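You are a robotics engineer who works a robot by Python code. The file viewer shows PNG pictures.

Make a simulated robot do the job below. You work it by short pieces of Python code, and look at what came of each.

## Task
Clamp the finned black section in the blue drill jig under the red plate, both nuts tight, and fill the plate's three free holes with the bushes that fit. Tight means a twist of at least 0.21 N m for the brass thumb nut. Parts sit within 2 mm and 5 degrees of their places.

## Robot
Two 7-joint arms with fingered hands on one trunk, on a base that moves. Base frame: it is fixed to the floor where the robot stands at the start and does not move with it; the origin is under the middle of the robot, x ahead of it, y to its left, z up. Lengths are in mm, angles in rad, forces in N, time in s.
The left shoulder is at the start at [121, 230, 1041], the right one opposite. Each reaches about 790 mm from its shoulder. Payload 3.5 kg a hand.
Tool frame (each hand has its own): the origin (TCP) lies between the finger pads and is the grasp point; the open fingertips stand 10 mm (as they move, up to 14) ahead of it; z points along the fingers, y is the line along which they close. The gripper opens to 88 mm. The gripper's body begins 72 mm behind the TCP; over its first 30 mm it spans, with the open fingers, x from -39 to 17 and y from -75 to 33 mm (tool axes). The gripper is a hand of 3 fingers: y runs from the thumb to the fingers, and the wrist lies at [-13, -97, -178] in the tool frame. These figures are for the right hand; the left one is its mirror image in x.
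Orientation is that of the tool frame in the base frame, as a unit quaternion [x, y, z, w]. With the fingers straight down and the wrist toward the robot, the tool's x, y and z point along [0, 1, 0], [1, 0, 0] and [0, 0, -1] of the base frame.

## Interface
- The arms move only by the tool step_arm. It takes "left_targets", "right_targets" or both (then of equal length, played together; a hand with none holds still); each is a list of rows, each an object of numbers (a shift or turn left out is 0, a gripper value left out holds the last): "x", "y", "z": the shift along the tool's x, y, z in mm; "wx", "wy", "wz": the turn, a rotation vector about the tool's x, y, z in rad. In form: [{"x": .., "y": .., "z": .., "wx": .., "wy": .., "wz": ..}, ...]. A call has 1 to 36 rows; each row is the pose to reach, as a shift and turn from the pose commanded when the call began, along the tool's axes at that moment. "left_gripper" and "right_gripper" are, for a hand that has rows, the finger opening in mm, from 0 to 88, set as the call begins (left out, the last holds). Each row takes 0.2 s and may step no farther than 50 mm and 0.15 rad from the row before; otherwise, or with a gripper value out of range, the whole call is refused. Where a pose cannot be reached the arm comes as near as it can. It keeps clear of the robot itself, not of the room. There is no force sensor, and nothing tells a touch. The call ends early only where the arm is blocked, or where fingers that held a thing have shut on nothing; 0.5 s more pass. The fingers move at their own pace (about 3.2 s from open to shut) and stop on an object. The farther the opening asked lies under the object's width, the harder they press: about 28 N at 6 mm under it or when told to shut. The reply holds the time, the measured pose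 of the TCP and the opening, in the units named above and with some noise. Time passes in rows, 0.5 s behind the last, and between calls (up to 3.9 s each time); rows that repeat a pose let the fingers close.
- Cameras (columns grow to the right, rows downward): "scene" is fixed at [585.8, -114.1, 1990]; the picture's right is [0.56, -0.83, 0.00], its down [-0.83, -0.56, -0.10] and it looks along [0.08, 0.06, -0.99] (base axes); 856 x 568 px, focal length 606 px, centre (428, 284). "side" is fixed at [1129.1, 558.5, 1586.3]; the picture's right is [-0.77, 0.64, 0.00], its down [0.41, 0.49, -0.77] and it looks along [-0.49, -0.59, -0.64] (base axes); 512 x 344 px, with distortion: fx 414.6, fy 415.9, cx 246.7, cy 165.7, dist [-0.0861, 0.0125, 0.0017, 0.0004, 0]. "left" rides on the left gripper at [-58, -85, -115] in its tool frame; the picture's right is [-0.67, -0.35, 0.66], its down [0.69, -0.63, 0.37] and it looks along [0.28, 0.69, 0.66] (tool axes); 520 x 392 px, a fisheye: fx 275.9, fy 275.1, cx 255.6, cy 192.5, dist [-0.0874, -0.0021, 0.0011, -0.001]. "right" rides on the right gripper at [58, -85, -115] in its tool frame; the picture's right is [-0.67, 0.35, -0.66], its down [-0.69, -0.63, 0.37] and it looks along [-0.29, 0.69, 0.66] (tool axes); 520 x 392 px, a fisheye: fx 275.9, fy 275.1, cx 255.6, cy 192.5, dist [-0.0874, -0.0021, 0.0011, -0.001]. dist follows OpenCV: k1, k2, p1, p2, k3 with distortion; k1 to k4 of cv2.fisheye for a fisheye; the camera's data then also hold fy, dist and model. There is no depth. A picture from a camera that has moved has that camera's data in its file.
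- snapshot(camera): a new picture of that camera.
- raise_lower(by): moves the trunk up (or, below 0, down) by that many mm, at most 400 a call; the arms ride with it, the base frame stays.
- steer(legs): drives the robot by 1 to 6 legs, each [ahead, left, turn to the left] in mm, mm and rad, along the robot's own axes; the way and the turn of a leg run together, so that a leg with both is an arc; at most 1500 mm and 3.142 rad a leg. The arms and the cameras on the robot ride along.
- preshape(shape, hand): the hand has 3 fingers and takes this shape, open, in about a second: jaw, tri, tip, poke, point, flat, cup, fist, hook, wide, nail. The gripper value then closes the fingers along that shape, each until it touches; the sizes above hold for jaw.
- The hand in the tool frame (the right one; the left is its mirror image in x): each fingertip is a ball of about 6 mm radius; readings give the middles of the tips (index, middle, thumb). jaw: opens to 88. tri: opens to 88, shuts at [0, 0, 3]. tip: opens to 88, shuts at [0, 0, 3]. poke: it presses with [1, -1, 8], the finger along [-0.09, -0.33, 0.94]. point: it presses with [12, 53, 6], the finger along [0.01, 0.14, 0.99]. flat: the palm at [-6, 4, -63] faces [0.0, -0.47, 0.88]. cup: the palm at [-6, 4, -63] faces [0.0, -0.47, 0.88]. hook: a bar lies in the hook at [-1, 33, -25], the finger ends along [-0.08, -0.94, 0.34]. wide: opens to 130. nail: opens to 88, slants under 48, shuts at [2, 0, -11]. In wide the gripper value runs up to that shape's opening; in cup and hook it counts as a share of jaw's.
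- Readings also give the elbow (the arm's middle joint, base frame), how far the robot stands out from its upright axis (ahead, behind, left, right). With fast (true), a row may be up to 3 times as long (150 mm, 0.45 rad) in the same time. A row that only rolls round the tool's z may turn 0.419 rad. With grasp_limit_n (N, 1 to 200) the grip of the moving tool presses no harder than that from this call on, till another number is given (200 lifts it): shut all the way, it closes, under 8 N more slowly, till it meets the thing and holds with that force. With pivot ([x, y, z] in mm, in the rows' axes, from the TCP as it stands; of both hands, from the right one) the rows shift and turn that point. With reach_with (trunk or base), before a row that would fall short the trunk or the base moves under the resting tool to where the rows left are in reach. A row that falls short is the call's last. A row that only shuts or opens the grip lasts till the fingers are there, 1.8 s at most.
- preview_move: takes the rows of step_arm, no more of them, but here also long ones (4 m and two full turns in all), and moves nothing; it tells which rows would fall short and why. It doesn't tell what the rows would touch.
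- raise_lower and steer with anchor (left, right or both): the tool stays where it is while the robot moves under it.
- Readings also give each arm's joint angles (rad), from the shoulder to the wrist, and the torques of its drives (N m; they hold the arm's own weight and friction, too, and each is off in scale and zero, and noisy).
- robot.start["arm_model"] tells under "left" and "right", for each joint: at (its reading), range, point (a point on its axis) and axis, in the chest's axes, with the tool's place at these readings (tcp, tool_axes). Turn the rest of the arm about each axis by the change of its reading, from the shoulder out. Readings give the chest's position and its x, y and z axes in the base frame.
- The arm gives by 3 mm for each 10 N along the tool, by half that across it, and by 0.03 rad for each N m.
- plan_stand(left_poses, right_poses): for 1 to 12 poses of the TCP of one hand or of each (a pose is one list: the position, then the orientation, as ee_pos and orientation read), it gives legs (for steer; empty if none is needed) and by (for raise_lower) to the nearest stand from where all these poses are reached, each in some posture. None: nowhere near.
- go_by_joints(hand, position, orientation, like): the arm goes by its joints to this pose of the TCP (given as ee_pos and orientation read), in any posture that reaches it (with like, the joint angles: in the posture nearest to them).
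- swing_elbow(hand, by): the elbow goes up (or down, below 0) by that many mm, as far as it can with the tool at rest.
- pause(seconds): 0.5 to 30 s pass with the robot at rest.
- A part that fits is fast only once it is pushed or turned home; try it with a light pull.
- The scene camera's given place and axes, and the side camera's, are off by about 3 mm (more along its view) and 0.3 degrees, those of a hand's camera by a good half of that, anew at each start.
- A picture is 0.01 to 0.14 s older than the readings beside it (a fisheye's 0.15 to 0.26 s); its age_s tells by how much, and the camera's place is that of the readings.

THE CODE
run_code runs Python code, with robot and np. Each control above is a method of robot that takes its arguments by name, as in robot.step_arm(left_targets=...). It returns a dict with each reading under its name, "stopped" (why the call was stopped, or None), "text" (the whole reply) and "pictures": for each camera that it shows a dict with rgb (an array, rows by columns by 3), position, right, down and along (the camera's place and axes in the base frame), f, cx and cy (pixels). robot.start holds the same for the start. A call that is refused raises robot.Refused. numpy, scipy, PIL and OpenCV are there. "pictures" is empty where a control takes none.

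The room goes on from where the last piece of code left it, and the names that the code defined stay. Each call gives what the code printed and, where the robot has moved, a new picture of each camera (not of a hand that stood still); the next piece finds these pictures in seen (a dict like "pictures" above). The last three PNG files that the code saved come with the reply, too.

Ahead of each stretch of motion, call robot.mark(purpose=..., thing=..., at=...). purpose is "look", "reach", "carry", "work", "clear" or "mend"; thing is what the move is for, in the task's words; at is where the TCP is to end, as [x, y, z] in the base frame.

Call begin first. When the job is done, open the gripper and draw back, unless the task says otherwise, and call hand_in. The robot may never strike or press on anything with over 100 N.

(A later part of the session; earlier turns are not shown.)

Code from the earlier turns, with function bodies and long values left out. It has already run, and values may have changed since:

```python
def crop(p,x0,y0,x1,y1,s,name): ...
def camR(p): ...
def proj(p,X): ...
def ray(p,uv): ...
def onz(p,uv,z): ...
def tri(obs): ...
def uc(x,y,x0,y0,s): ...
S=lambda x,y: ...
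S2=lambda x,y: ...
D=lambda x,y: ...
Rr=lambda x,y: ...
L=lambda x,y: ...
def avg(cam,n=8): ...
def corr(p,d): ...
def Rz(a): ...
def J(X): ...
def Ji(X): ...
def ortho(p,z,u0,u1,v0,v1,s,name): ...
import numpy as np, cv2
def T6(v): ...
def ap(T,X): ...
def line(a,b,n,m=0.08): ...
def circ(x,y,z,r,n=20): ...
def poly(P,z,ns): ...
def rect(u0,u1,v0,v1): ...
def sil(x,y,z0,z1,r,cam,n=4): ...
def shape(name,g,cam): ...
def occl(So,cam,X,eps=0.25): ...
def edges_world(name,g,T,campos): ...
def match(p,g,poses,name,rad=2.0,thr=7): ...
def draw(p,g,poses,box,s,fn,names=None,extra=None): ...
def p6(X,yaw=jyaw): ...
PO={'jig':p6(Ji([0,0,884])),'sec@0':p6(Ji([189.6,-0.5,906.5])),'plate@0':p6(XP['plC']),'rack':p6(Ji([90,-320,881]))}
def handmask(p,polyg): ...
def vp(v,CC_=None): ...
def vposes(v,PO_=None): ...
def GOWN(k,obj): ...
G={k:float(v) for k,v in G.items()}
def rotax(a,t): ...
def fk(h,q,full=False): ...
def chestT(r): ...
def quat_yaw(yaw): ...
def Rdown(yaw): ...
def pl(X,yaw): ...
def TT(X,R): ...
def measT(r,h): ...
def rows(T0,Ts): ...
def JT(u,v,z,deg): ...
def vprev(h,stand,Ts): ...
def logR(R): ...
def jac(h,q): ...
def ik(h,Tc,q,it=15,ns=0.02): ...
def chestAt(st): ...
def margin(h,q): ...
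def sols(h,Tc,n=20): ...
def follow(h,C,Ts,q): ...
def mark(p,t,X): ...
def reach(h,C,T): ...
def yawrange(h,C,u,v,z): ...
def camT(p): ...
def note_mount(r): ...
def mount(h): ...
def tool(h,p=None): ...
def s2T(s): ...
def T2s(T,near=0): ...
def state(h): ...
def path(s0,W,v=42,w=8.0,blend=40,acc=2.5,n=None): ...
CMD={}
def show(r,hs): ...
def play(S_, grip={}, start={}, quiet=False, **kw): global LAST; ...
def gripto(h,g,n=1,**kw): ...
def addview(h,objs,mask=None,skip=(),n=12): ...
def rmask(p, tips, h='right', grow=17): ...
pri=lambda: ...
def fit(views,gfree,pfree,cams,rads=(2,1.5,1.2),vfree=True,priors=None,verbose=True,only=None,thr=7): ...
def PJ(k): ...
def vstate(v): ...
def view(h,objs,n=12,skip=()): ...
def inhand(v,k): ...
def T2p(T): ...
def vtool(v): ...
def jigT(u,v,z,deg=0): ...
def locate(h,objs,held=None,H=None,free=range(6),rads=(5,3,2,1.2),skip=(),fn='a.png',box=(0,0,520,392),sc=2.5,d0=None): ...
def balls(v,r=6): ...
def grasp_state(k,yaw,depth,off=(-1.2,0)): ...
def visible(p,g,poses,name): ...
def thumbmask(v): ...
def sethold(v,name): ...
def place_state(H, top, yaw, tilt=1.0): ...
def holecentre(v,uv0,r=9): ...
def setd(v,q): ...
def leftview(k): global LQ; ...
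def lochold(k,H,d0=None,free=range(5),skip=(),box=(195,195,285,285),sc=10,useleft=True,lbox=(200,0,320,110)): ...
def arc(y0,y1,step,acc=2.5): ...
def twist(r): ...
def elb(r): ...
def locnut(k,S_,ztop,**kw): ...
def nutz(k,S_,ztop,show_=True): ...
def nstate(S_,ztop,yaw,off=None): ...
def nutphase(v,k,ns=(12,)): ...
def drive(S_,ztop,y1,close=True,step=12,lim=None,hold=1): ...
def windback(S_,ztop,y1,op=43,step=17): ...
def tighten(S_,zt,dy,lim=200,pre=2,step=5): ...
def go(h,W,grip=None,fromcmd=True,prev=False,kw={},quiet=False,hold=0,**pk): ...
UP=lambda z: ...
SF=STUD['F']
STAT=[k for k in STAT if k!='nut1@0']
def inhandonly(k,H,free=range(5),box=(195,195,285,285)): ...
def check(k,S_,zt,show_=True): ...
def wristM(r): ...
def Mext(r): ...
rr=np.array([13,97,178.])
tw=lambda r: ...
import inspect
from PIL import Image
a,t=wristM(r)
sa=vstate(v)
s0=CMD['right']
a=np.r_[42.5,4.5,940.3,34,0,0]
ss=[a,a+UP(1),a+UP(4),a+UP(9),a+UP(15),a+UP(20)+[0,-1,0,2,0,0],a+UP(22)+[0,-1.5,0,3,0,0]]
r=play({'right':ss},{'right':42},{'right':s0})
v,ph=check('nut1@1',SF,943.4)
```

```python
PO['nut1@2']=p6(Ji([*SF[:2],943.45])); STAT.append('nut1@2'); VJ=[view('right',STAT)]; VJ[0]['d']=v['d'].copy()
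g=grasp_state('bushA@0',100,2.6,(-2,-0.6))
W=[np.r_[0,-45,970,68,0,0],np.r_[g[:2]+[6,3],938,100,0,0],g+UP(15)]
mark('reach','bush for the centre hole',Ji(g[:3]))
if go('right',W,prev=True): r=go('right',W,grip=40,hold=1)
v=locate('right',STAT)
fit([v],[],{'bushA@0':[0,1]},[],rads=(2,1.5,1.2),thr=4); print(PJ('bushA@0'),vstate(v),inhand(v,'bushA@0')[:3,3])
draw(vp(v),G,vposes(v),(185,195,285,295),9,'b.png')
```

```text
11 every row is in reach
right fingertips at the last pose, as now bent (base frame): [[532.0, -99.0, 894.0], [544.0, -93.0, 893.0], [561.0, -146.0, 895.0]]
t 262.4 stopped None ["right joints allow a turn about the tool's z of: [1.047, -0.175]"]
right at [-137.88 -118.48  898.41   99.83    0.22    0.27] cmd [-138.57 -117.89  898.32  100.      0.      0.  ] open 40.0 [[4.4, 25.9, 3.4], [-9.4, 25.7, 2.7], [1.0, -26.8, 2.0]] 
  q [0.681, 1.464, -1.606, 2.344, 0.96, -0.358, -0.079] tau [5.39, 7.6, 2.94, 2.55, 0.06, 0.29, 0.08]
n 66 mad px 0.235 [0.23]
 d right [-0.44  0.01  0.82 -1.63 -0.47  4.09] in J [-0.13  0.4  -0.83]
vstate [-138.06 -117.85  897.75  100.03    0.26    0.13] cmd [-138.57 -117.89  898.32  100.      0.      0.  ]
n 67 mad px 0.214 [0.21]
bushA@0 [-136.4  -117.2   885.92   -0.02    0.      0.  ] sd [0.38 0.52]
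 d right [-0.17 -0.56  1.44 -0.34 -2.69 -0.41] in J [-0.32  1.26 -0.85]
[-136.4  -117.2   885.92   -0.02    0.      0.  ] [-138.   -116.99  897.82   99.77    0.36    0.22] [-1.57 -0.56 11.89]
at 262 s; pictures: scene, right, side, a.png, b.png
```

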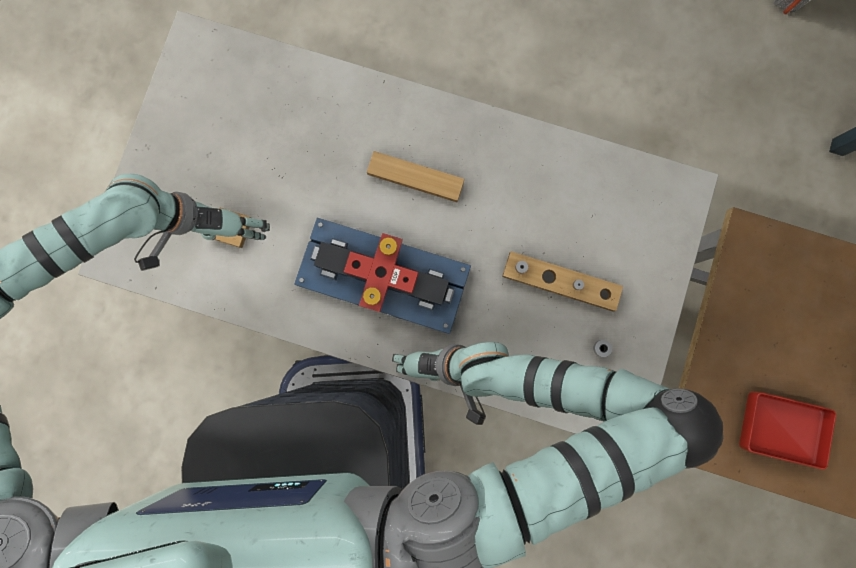

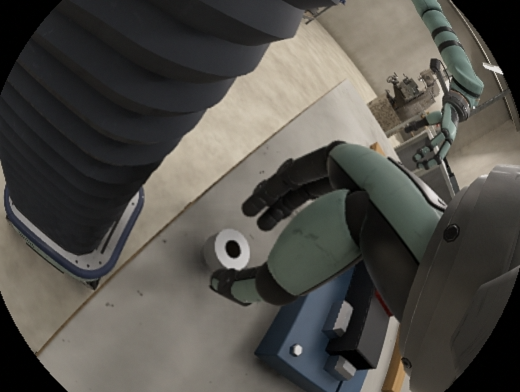

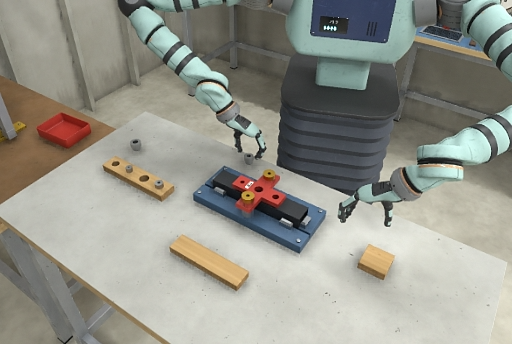

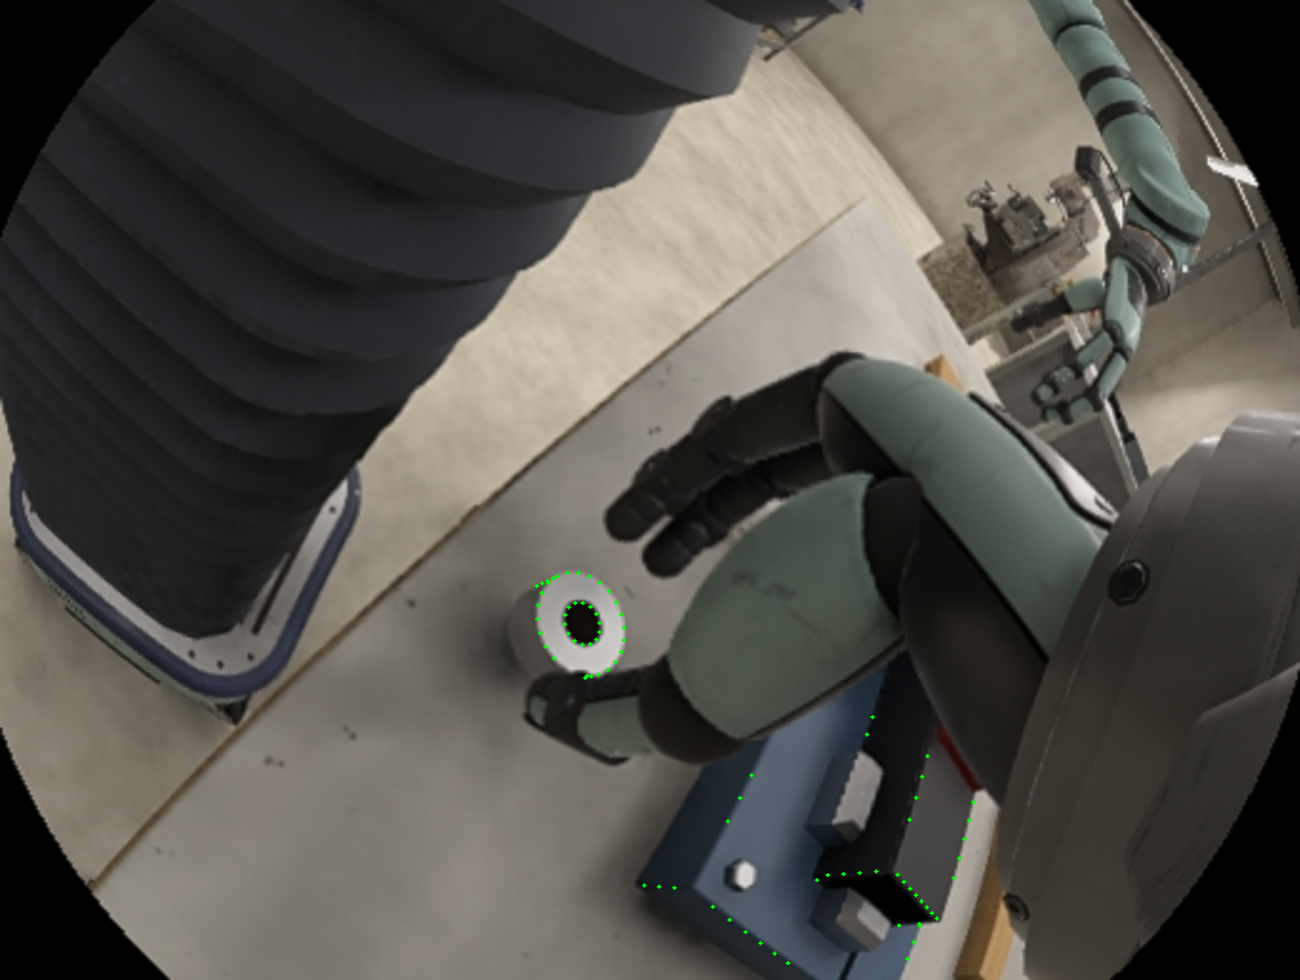

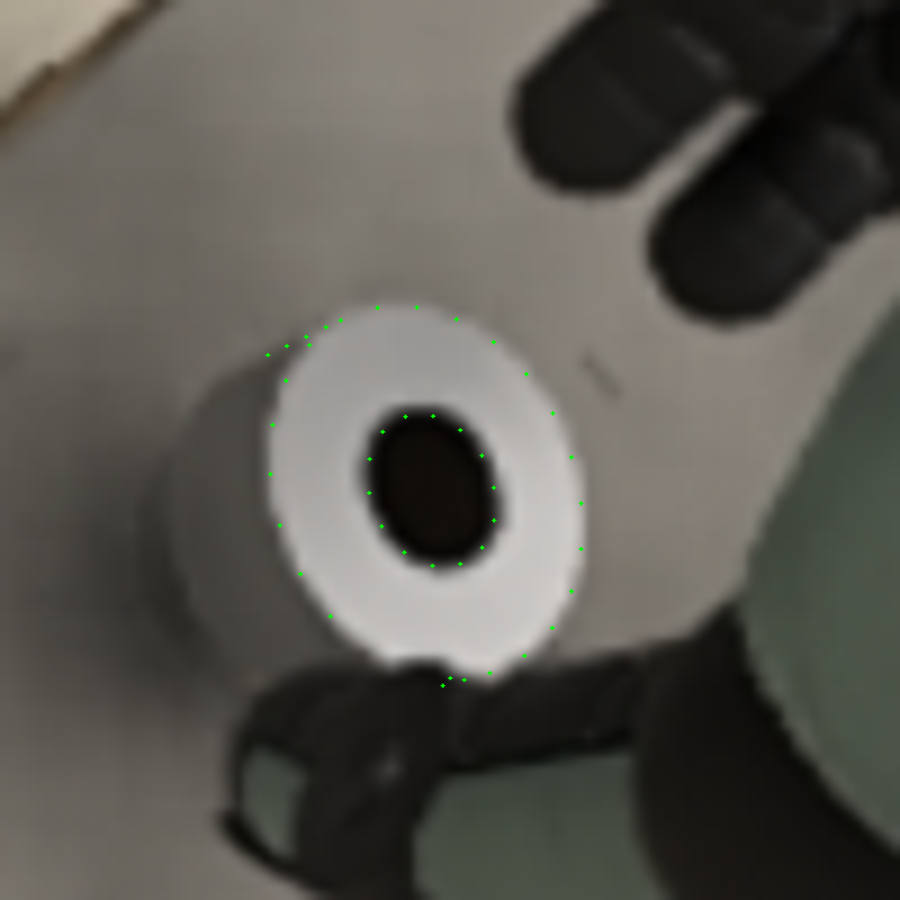

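```python
s0=CMD['right']; g=s0+[0.2,0,-14.1,0,0,0]
r=play({'right':[s0+(g-s0)*.6,g]},{},{'right':s0})
r=gripto('right',0,grasp_limit_n=9)
STAT.remove('bushA@0')
H0=TT([-1.5,-.5,-2.4],np.diag([1,-1,-1.]))
HA=inhandonly('bushA@1',H0)
```

```text
t 263.7 stopped None ["right joints allow a turn about the tool's z of: [2.443, -0.175]"]
right at [-139.16 -117.33  884.14   99.96    0.17    0.24] cmd [-138.37 -117.89  884.22  100.      0.      0.  ] open 40.0 [[4.4, 25.9, 3.4], [-9.4, 25.7, 2.7], [1.0, -26.8, 2.0]] 
  q [0.651, 1.428, -1.599, 2.302, 0.93, -0.349, -0.075] tau [5.28, 6.97, 2.77, 2.26, 0.0, 0.35, 0.04]
t 265.6 stopped None ["right joints allow a turn about the tool's z of: [2.443, -0.175]"]
right at [-139.35 -117.23  884.58   99.96    0.19    0.24] cmd [-138.37 -117.89  884.22  100.      0.      0.  ] open 16.4 [[4.5, 12.7, 2.4], [-10.1, 13.2, 5.2], [-0.1, -18.4, 1.5]] 
  q [0.651, 1.428, -1.599, 2.304, 0.93, -0.349, -0.073] tau [5.09, 7.16, 2.67, 1.95, -0.02, 0.32, 0.01]
inhand [ 1.34 -3.03 -5.71] [-2.8   1.59]
at 266 s; pictures: scene, right, side, a.png
```

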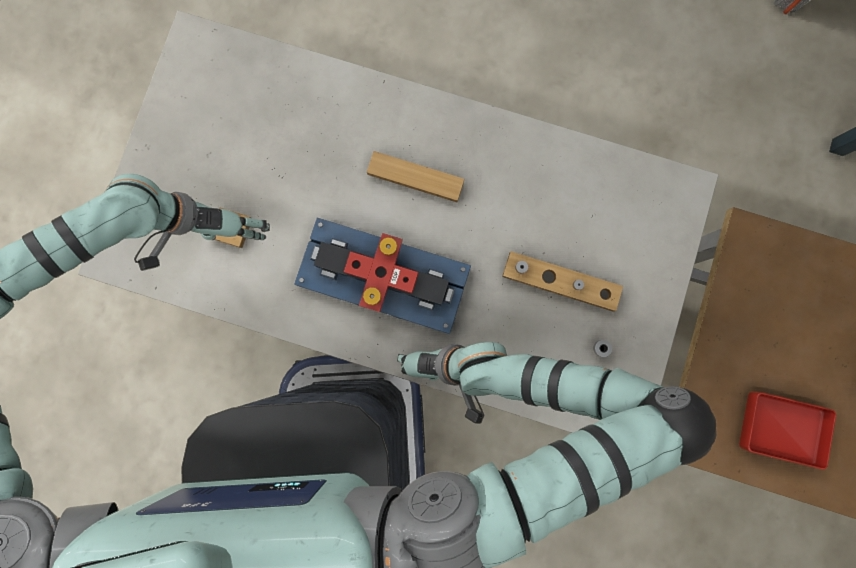

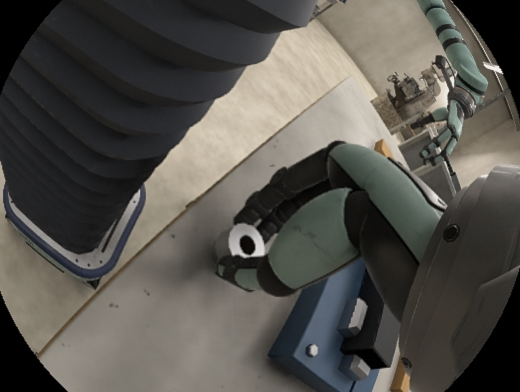

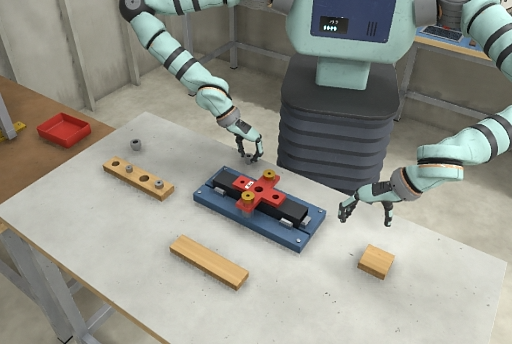

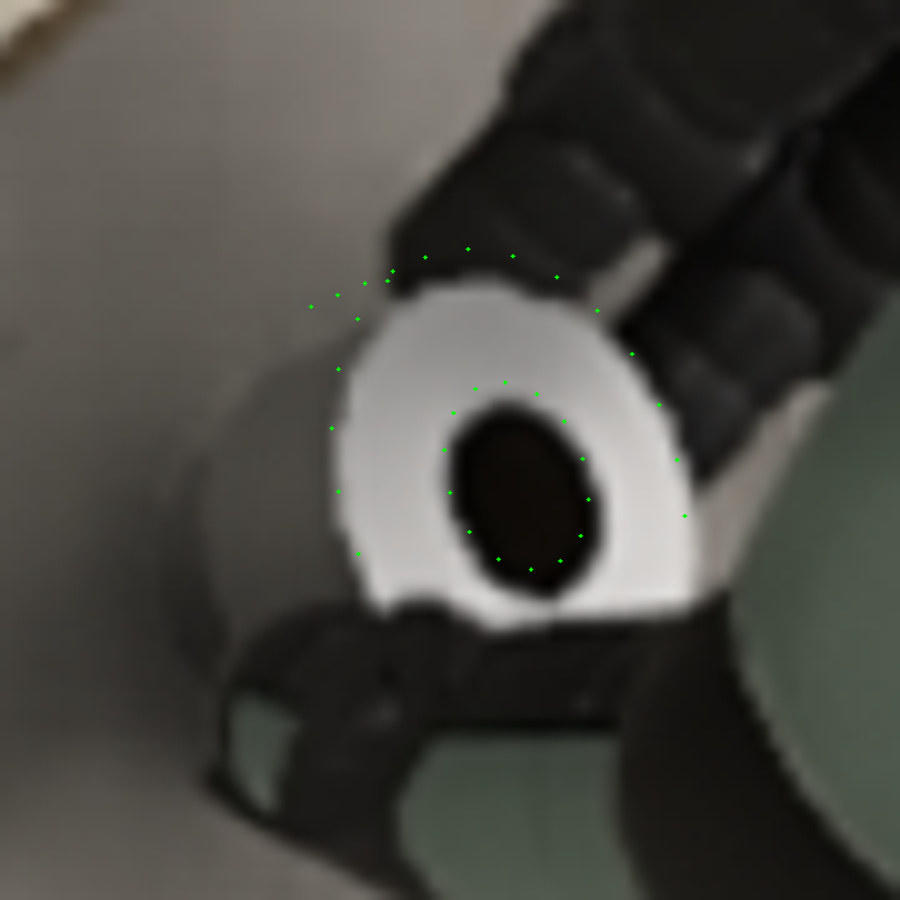

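```python
from scipy import ndimage as ndi
def holecentre(v,uv0,r=16):
    im=v['p']['img'].mean(2); x0,y0=[int(round(a)) for a in uv0]; sub=im[y0-r:y0+r+1,x0-r:x0+r+1]
    best=None
    for f in (0.5,0.4,0.3,0.2,0.12):
        th=sub.min()+f*(np.percentile(sub,80)-sub.min()); lab,n=ndi.label(sub<th)
        for i in range(1,n+1):
            m=lab==i
            if m.sum()<6 or m[0].any() or m[-1].any() or m[:,0].any() or m[:,-1].any(): continue
            c=np.array(ndi.center_of_mass(m))[::-1]; d=np.linalg.norm(c-r)
            if best is None or d<best[0]: best=(d,c+[x0-r,y0-r])
        if best is not None: break
    return best[1] if best else np.array(uv0)
HA=inhandonly('bushA@1',H0,free=[0,1]); HA=inhandonly('bushA@1',HA)
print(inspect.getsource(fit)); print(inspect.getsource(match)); 
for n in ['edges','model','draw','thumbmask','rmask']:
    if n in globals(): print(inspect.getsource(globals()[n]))
```

```text
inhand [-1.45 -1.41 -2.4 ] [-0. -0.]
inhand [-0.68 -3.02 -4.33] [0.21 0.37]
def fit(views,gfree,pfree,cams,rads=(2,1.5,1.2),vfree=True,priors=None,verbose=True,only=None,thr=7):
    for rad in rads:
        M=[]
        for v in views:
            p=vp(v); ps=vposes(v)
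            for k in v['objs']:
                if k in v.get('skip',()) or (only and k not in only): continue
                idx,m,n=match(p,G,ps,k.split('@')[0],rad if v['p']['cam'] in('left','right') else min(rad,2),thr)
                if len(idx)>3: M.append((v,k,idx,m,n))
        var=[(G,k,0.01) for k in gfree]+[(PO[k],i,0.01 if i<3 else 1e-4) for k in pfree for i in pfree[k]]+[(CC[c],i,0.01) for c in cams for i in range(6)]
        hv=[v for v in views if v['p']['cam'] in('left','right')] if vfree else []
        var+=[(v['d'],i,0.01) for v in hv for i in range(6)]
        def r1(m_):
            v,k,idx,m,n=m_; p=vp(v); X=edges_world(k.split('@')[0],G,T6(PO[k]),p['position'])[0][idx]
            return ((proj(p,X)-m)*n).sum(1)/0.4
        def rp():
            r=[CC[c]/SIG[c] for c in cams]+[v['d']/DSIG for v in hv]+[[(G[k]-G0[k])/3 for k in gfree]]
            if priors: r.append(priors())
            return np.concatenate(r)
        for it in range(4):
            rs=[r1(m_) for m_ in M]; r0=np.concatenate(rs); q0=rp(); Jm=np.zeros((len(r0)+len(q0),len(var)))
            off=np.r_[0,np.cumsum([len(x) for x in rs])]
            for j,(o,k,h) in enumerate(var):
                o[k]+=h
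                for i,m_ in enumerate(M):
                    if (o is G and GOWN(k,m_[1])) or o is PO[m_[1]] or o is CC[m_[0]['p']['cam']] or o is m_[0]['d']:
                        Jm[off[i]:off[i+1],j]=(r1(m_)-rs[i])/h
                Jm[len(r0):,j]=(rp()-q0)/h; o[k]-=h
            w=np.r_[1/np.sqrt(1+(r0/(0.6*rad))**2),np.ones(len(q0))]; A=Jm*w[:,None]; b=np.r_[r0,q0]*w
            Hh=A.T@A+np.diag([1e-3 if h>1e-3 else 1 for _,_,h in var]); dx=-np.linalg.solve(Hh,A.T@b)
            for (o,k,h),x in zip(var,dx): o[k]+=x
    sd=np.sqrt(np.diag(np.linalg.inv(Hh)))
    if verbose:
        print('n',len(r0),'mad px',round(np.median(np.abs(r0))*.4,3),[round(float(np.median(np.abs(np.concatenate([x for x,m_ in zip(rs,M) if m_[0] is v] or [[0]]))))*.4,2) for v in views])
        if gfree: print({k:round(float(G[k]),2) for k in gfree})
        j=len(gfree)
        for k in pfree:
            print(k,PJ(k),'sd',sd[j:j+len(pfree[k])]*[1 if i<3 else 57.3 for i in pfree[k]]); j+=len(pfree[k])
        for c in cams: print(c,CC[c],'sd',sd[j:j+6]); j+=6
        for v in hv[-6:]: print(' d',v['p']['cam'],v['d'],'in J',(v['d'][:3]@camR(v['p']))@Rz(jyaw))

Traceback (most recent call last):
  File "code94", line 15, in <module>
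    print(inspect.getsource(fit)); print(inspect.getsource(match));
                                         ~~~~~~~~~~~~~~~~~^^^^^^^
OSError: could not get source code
at 266 s; pictures: a.png
```

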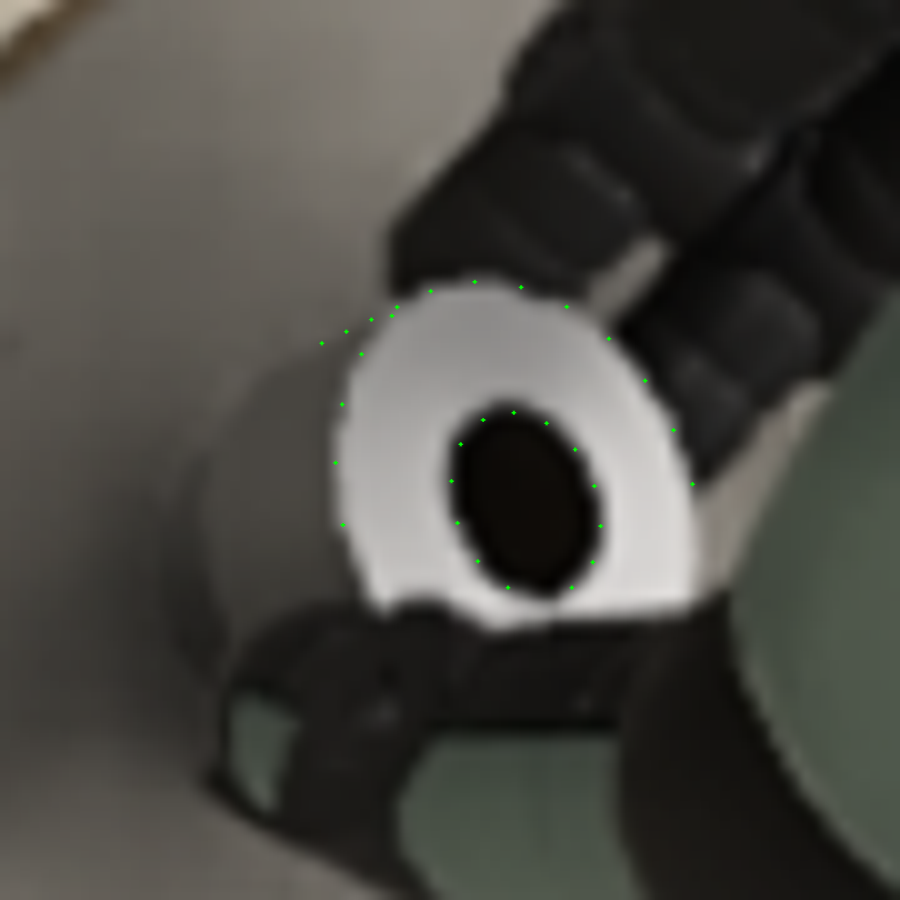

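```python
v=locate('right',STAT,fn=None); zin=vstate(v)[2]-885.92; print(zin)
HA=inhandonly('bushA@1',TT([-1.5,-1.4,zin],np.diag([1,-1,-1.])),free=[0,1])
hole=lambda dv:J((T6(PO['plate@2'])@[0,dv,0,1])[:3])
print({k:round(float(x),2) for k,x in G.items() if k[0]=='p'},hole(0))
t=place_state(HA,hole(0)+[0,0,24.7+6],60,0)
s0=CMD['right']
W=[s0+[2,1,45,0,0,0],np.r_[-70,-72,972,88,0,0],np.r_[t[:2]+[-2,-6],977,62,0,0],t]
print(np.round(path(s0,W,blend=30),0))
mark('carry','bush for the centre hole',Ji(t[:3]-[0,0,18]))
if go('right',W,prev=True,blend=30):
    r=go('right',W,hold=1,blend=30)
    v=lochold('bushA@1',HA,free=[0,1,2]); print(PJ('bushA@1'),hole(0))
```

```text
n 29 mad px 0.19 [0.19]
 d right [ 0.41  0.87 -0.59 -1.36  1.48 -1.35] in J [ 0.84 -0.68  0.33]
vstate [-138.84 -117.9   884.8   100.      0.18    0.37] cmd [-138.37 -117.89  884.22  100.      0.      0.  ]
-1.1181866862118568
inhand [-1.95 -0.3  -1.12] [-0. -0.]
{'pa': 67.83, 'pb': 18.84, 'pc': 18.88, 'pd': 62.7, 'ph': 11.47, 'pu': 46.0, 'pv': 45.99} [ -1.06  -0.06 927.5 ]
[[-138. -118.  899.  100.    0.    0.]
 [-131. -113.  928.   99.    0.    0.]
 [-105.  -96.  949.   94.    0.    0.]
 [ -78.  -77.  966.   89.    0.    0.]
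 [ -55.  -56.  973.   82.    0.    0.]
 [ -36.  -38.  975.   75.    0.    0.]
 [ -18.  -19.  976.   67.    0.    0.]
 [  -5.   -4.  971.   62.    0.    0.]
 [  -3.    1.  957.   60.    0.   -0.]]
9 every row is in reach
right fingertips at the last pose, as now bent (base frame): [[643.0, 45.0, 953.0], [658.0, 42.0, 952.0], [641.0, 14.0, 954.0]]
t 268.1 stopped None ["right joints allow a turn about the tool's z of: [1.222, -0.524]"]
right at [ -2.64   1.1  958.19  59.93   0.03   0.17] cmd [ -2.59   1.18 957.09  60.     0.    -0.  ] open 16.9 [[4.5, 12.7, 2.4], [-7.9, 12.2, 3.5], [-0.8, -17.4, 2.8]] 
  q [0.813, 1.157, -1.246, 2.22, 0.894, -0.972, 1.065] tau [9.09, 5.23, 5.21, 2.01, -0.11, 0.26, 0.08]
n 565 mad px 0.283 [0.3, 0.22]
bushA@1 [ -1.05   0.05 958.94 150.     0.21   0.13] sd [0.13 0.14 0.16]
 d right [-0.62 -0.16  1.67 -2.81 -0.83 -0.68] in J [ 0.47  0.93 -1.45]
 d left [ 0.76 -1.64 -0.97 -2.54  0.7   1.87] in J [-1.76 -0.75  0.74]
vstate [ -2.15   2.45 956.91  59.99   0.19   0.14] cmd [ -2.59   1.18 957.09  60.     0.    -0.  ] inhand [-2.15 -1.52 -2.05] [-0.   -0.02]
[ -1.05   0.05 958.94 150.     0.21   0.13] [ -1.06  -0.06 927.5 ]
at 268 s; pictures: scene, right, side, a.png, b.png
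```

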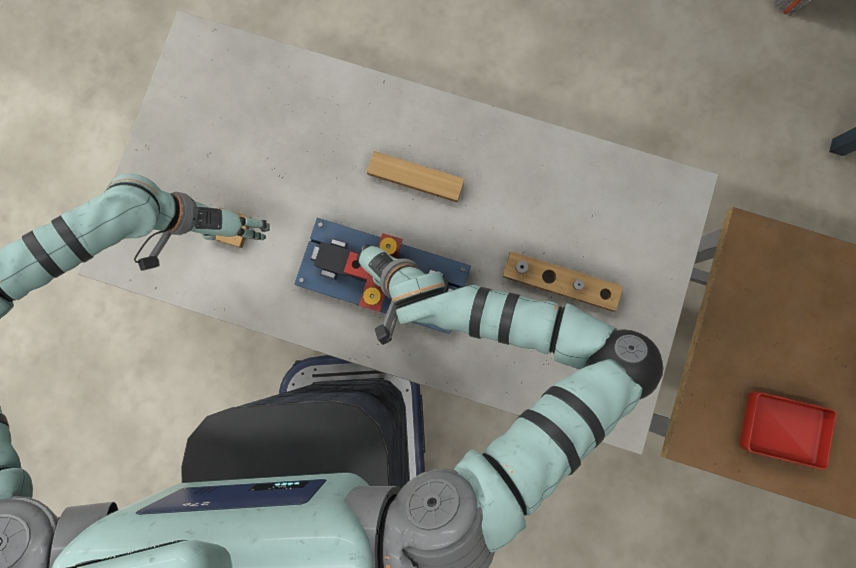

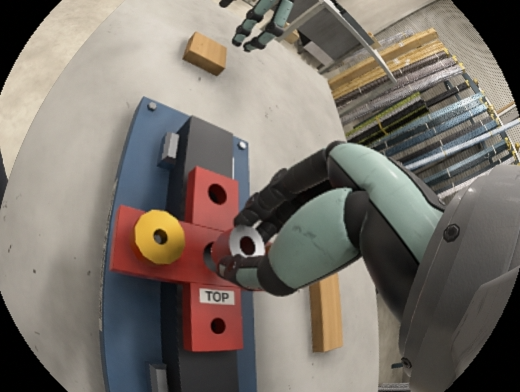

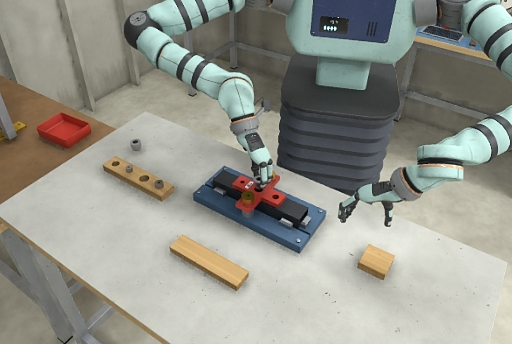

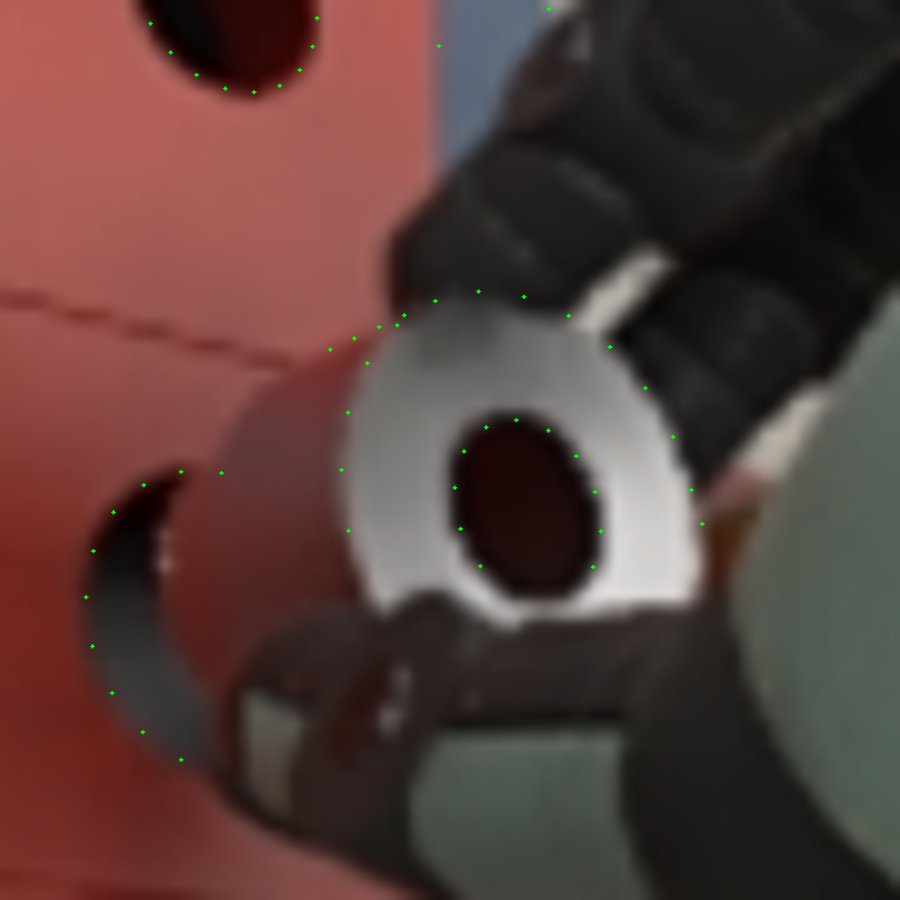

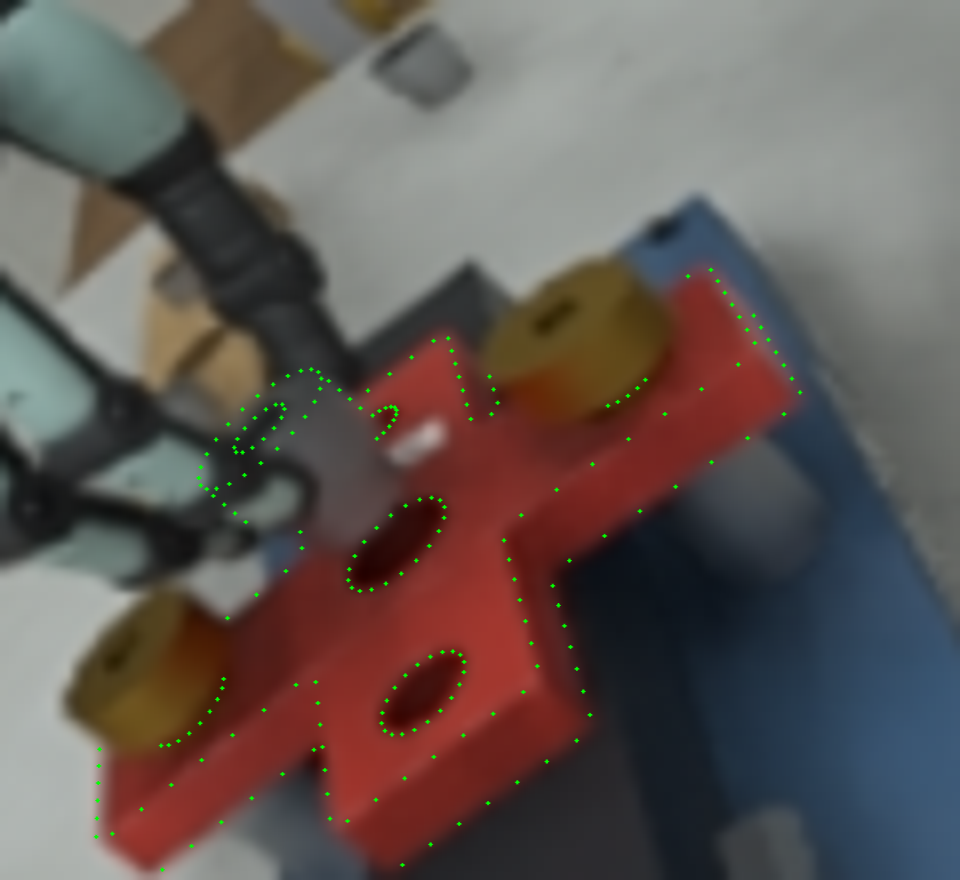

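```python
def circs(p,k,rh,rs,box,sc,fn,gam=0.7,hh=13,L=24.7):
    T=T6(PO[k]); a=np.radians(np.arange(0,360,12.)); x0,y0,x1,y1=box
    im=p['img'][y0:y1,x0:x1]; im=np.clip((im-im.min())/(np.percentile(im,98)-im.min()),0,1)**gam*255
    im=cv2.resize(im.astype(np.float32),None,fx=sc,fy=sc,interpolation=cv2.INTER_CUBIC).clip(0,255).astype(np.uint8); raw=im.copy()
    for z,r_,c in ((0,rh,(0,255,0)),(-hh,rh,(0,255,255)),(-L,rs,(255,255,0))):
        X=np.stack([r_*np.cos(a),r_*np.sin(a),0*a+z],1)@T[:3,:3].T+T[:3,3]
        for u in (proj(p,X)-[x0,y0]+.5)*sc-.5: cv2.circle(im,(int(round(u[0])),int(round(u[1]))),1,c,-1)
    Image.fromarray(np.hstack([raw,im])).save(fn)
vl=leftview('bushA@1')
circs(vp(v),'bushA@1',12.88,10,(198,210,273,280),10,'a.png'); circs(vp(vl),'bushA@1',12.88,10,(215,35,265,82),15,'b.png')
keep=PO['bushA@1'].copy(); fit([v,vl],[],{'bushA@1':range(5)},[],rads=(1.5,1.2),thr=4); PO['bushA@1']=keep
keep=PO['plate@2'].copy(); fit([v,vl]+VJ,[],{'plate@2':[0,1,5]},[],rads=(1.5,1.2)); print(hole(0),hole(46),hole(-46))
```

```text
n 561 mad px 0.279 [0.3, 0.22]
bushA@1 [ -1.12  -0.05 959.03 150.     0.49   0.2 ] sd [0.13 0.17 0.16 0.91 0.68]
 d right [-0.64 -0.12  1.69 -3.01 -0.93 -0.64] in J [ 0.48  0.9  -1.5 ]
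 d left [ 0.73 -1.66 -1.08 -2.4   0.6   1.76] in J [-1.8  -0.71  0.85]
n 858 mad px 0.209 [0.22, 0.22, 0.19]
plate@2 [ -1.46  -0.56 927.5    0.35  -0.14  -0.15] sd [0.04 0.05 0.04]
 d right [-0.32 -0.36  1.11 -0.41  0.82 -1.65] in J [ 0.32  0.84 -0.81]
 d left [ 1.05 -2.09 -1.52 -1.41  1.46  1.52] in J [-2.45 -0.79  1.09]
 d right [-1.03 -0.29  0.99  2.44 -4.99 -5.18] in J [ 0.05  0.79 -1.22]
[ -1.46  -0.56 927.5 ] [ -1.74  45.44 927.39] [ -1.17 -46.55 927.62]
at 268 s; pictures: a.png, b.png
```

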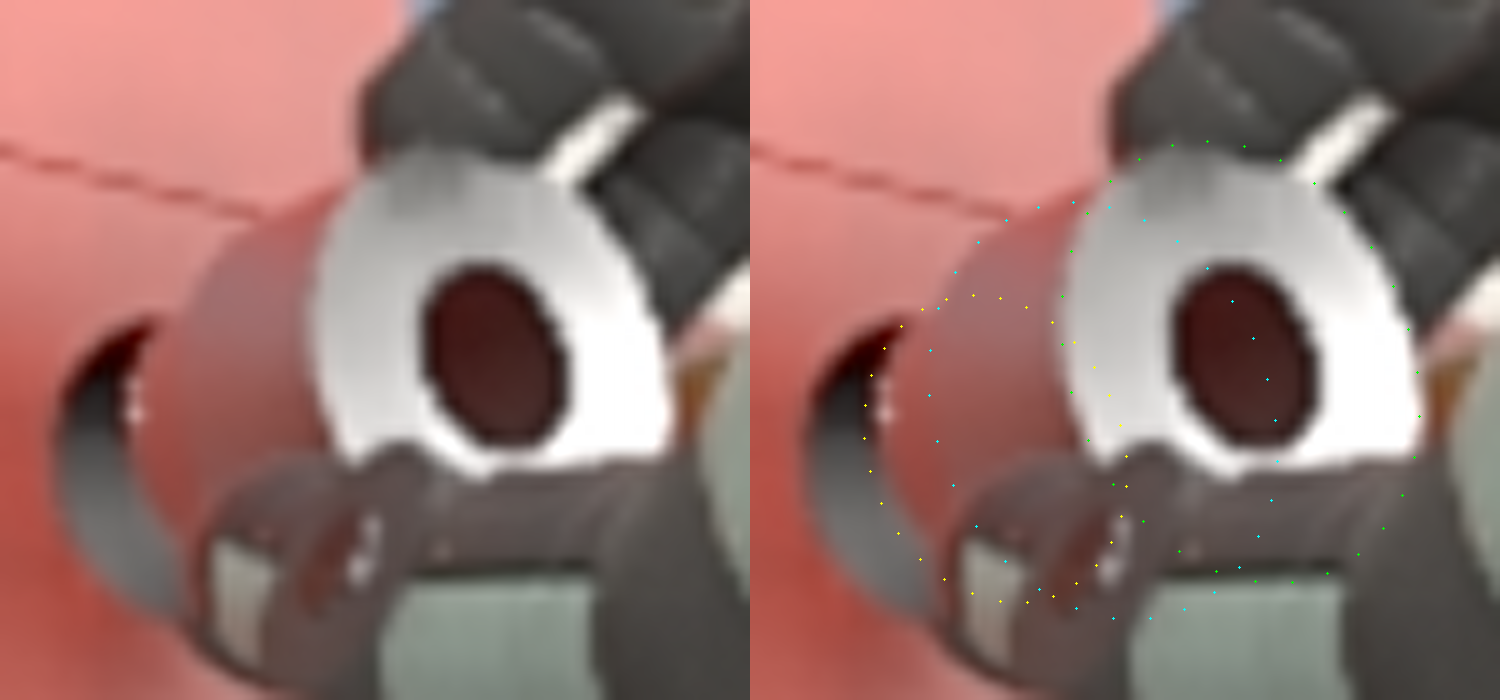

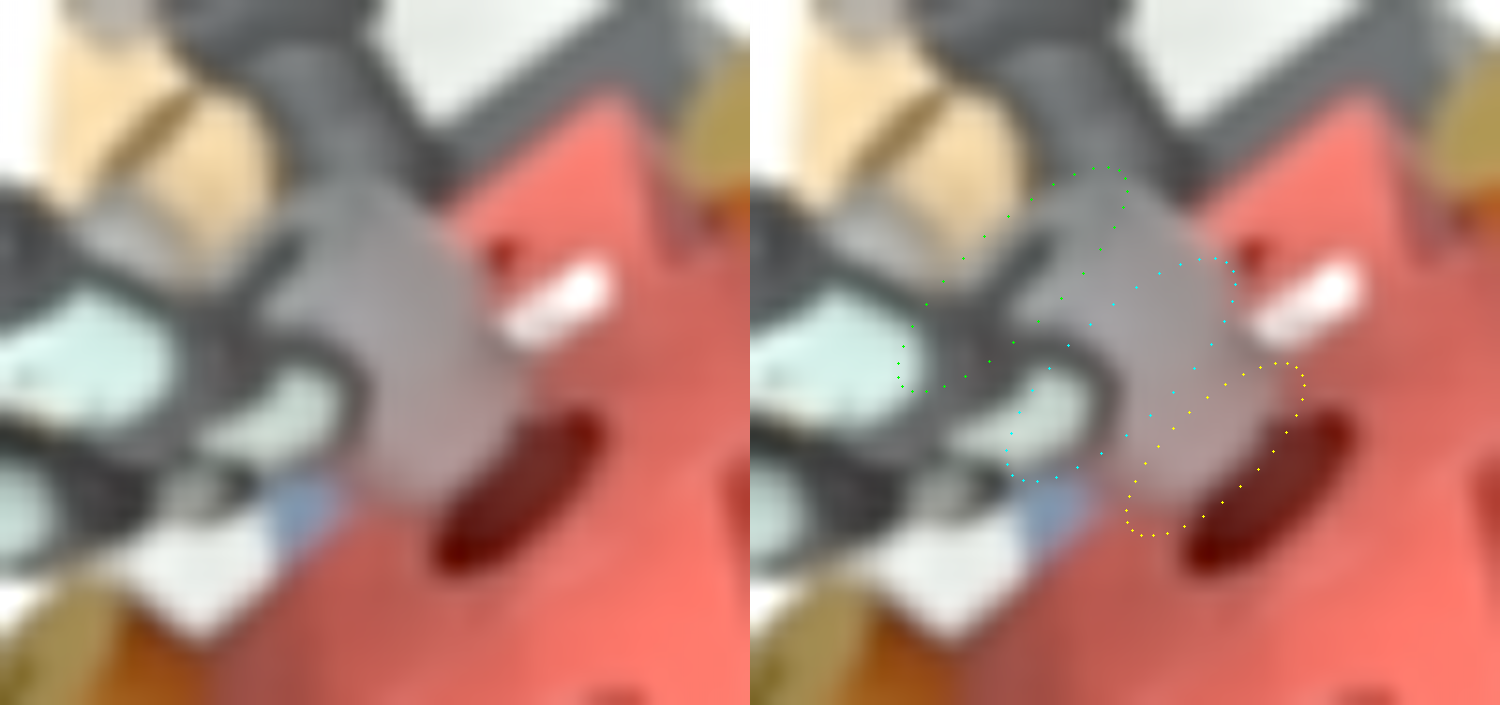

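```python
fit([v,vl],[],{'bushA@1':[0,1,2]},[],rads=(1.5,1.2),thr=4)
e=hole(0)[:2]-PJ('bushA@1')[:2]; print('err',e,inhand(v,'bushA@1')[:3,3]); HA=inhand(v,'bushA@1')
s0=CMD['right']; d=np.r_[0.8*e,0,0,0,0]; z=PJ('bushA@1')[2]
assert np.linalg.norm(e)<1.5
ss=[s0+d+UP(zz-z) for zz in (956,952.5,950,947.5,945.5,945.5)]
r=play({'right':ss},{},{'right':s0}); print(Mext(r))
v=lochold('bushA@1',HA,free=[0,1,2]); print(PJ('bushA@1'),hole(0))
```

```text
n 570 mad px 0.212 [0.21, 0.21]
bushA@1 [ -1.21  -0.3  959.11 150.     0.21   0.13] sd [0.13 0.14 0.16]
 d right [-0.26 -0.35  1.15 -0.35  1.34 -1.84] in J [ 0.39  0.85 -0.8 ]
 d left [ 0.95 -2.26 -1.96 -0.68  1.15  1.54] in J [-2.66 -0.7   1.5 ]
err [-0.25 -0.26] [-2.23 -1.37 -1.87]
t 269.6 stopped None ["right joints allow a turn about the tool's z of: [1.396, -0.349]"]
right at [ -2.23   0.7  945.12  59.99   0.08   0.12] cmd [ -2.79   0.98 943.48  60.     0.     0.  ] open 16.5 [[4.5, 12.7, 2.4], [-7.9, 12.2, 3.5], [-0.8, -17.4, 2.8]] 
  q [0.785, 1.141, -1.251, 2.197, 0.853, -0.955, 1.056] tau [7.68, 6.14, 4.5, 1.96, -0.03, 0.18, 0.03]
[ 0.22  0.06 -0.07]
n 538 mad px 0.213 [0.22, 0.21]
bushA@1 [ -1.71  -1.59 947.24 150.03   0.23   0.04] sd [0.13 0.13 0.15]
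 d right [-0.13 -0.57 -0.27  0.95  0.9  -1.62] in J [-0.42  0.38  0.31]
 d left [ 0.62 -2.01 -2.47  0.09 -0.3   3.01] in J [-2.57 -0.24  1.97]
vstate [ -2.77   0.95 945.29  59.92   0.08   0.21] cmd [ -2.79   0.98 943.48  60.     0.     0.  ] inhand [-2.19 -1.66 -1.96] [ 0.07 -0.21]
[ -1.71  -1.59 947.24 150.03   0.23   0.04] [ -1.46  -0.56 927.5 ]
at 270 s; pictures: scene, right, side, a.png, b.png
```

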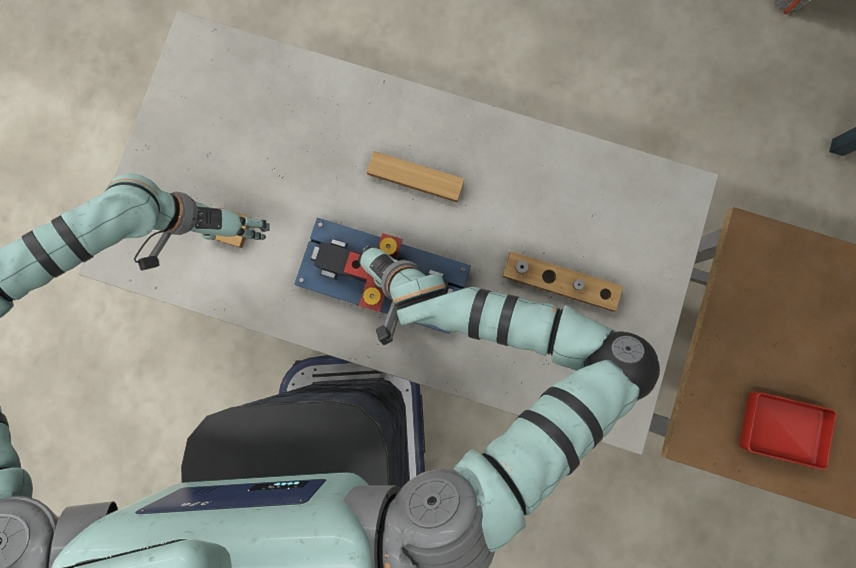

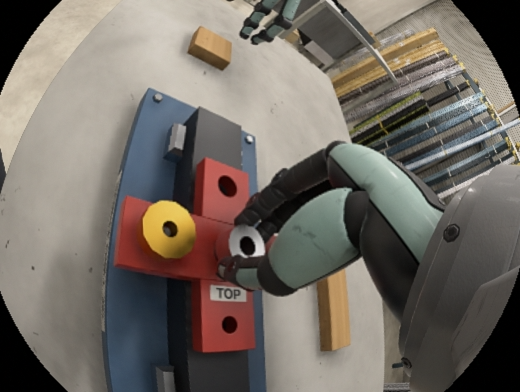

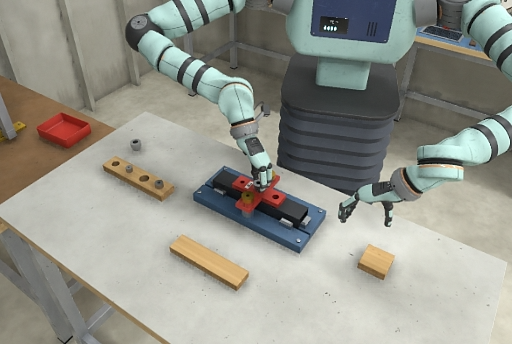

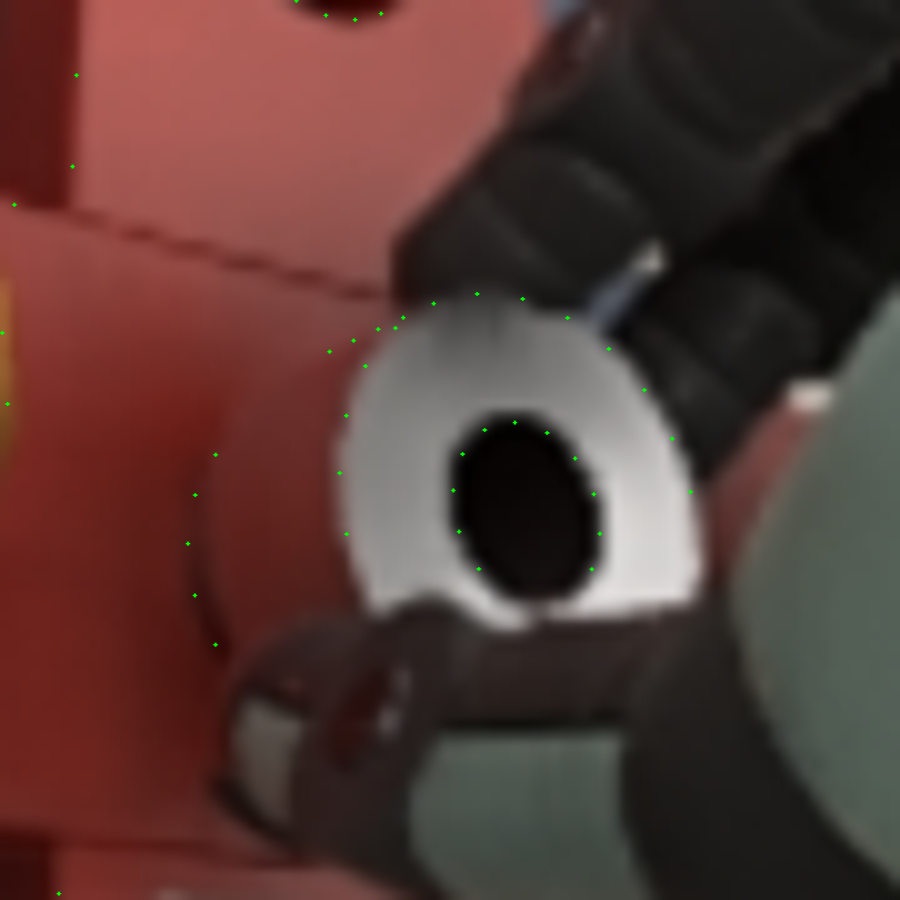

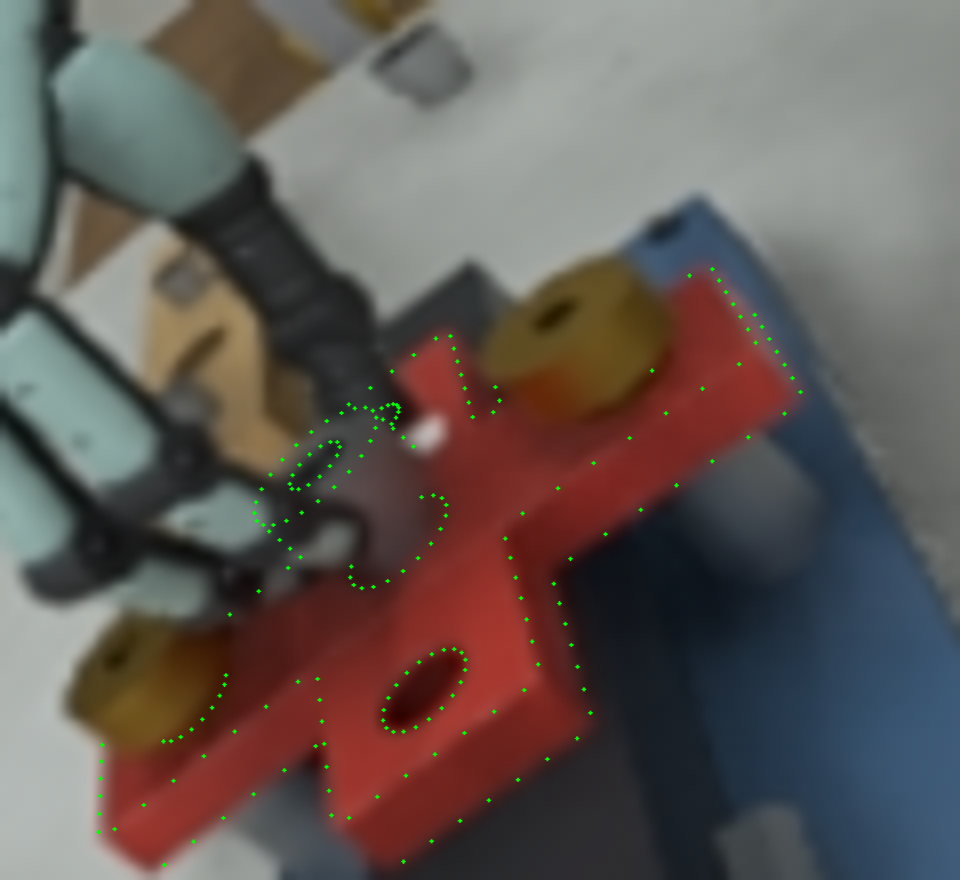

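```python
s0=CMD['right']; d=np.r_[0.15,0.6,0,0,0,0]
mark('work','bush for the centre hole',Ji(s0[:3]+[0,0,-6]))
ss=[s0+d+UP(zz) for zz in (-3,-6,-8,-8.5)]
r=play({'right':ss},{},{'right':s0}); print(Mext(r))
v=lochold('bushA@1',HA,free=[0,1,2]); print(PJ('bushA@1'),hole(0))
```

```text
t 270.7 stopped None ["right joints allow a turn about the tool's z of: [1.396, -0.349]"]
right at [ -3.61   1.05 937.2   60.03   0.19   0.12] cmd [ -2.64   1.58 934.98  60.     0.     0.  ] open 17.2 [[4.5, 12.7, 2.4], [-7.9, 12.2, 3.5], [0.2, -16.3, 2.0]] 
  q [0.771, 1.127, -1.253, 2.178, 0.834, -0.942, 1.051] tau [6.92, 5.33, 3.36, 1.16, 0.01, 0.03, 0.04]
[ 0.39 -0.02  0.  ]
n 547 mad px 0.284 [0.29, 0.23]
bushA@1 [ -1.9   -1.04 940.76 150.02   0.26   0.  ] sd [0.13 0.12 0.14]
 d right [ 1.01 -0.74  0.47  2.53  0.52 -1.18] in J [0.83 0.84 0.62]
 d left [ 0.53 -2.34 -2.73  0.04 -0.69  2.21] in J [-2.77 -0.37  2.32]
vstate [ -2.8    1.52 937.66  59.9    0.11   0.18] cmd [ -2.64   1.58 934.98  60.     0.     0.  ] inhand [-2.05 -1.76 -3.11] [ 0.08 -0.22]
[ -1.9   -1.04 940.76 150.02   0.26   0.  ] [ -1.46  -0.56 927.5 ]
at 271 s; pictures: scene, right, side, a.png, b.png
```

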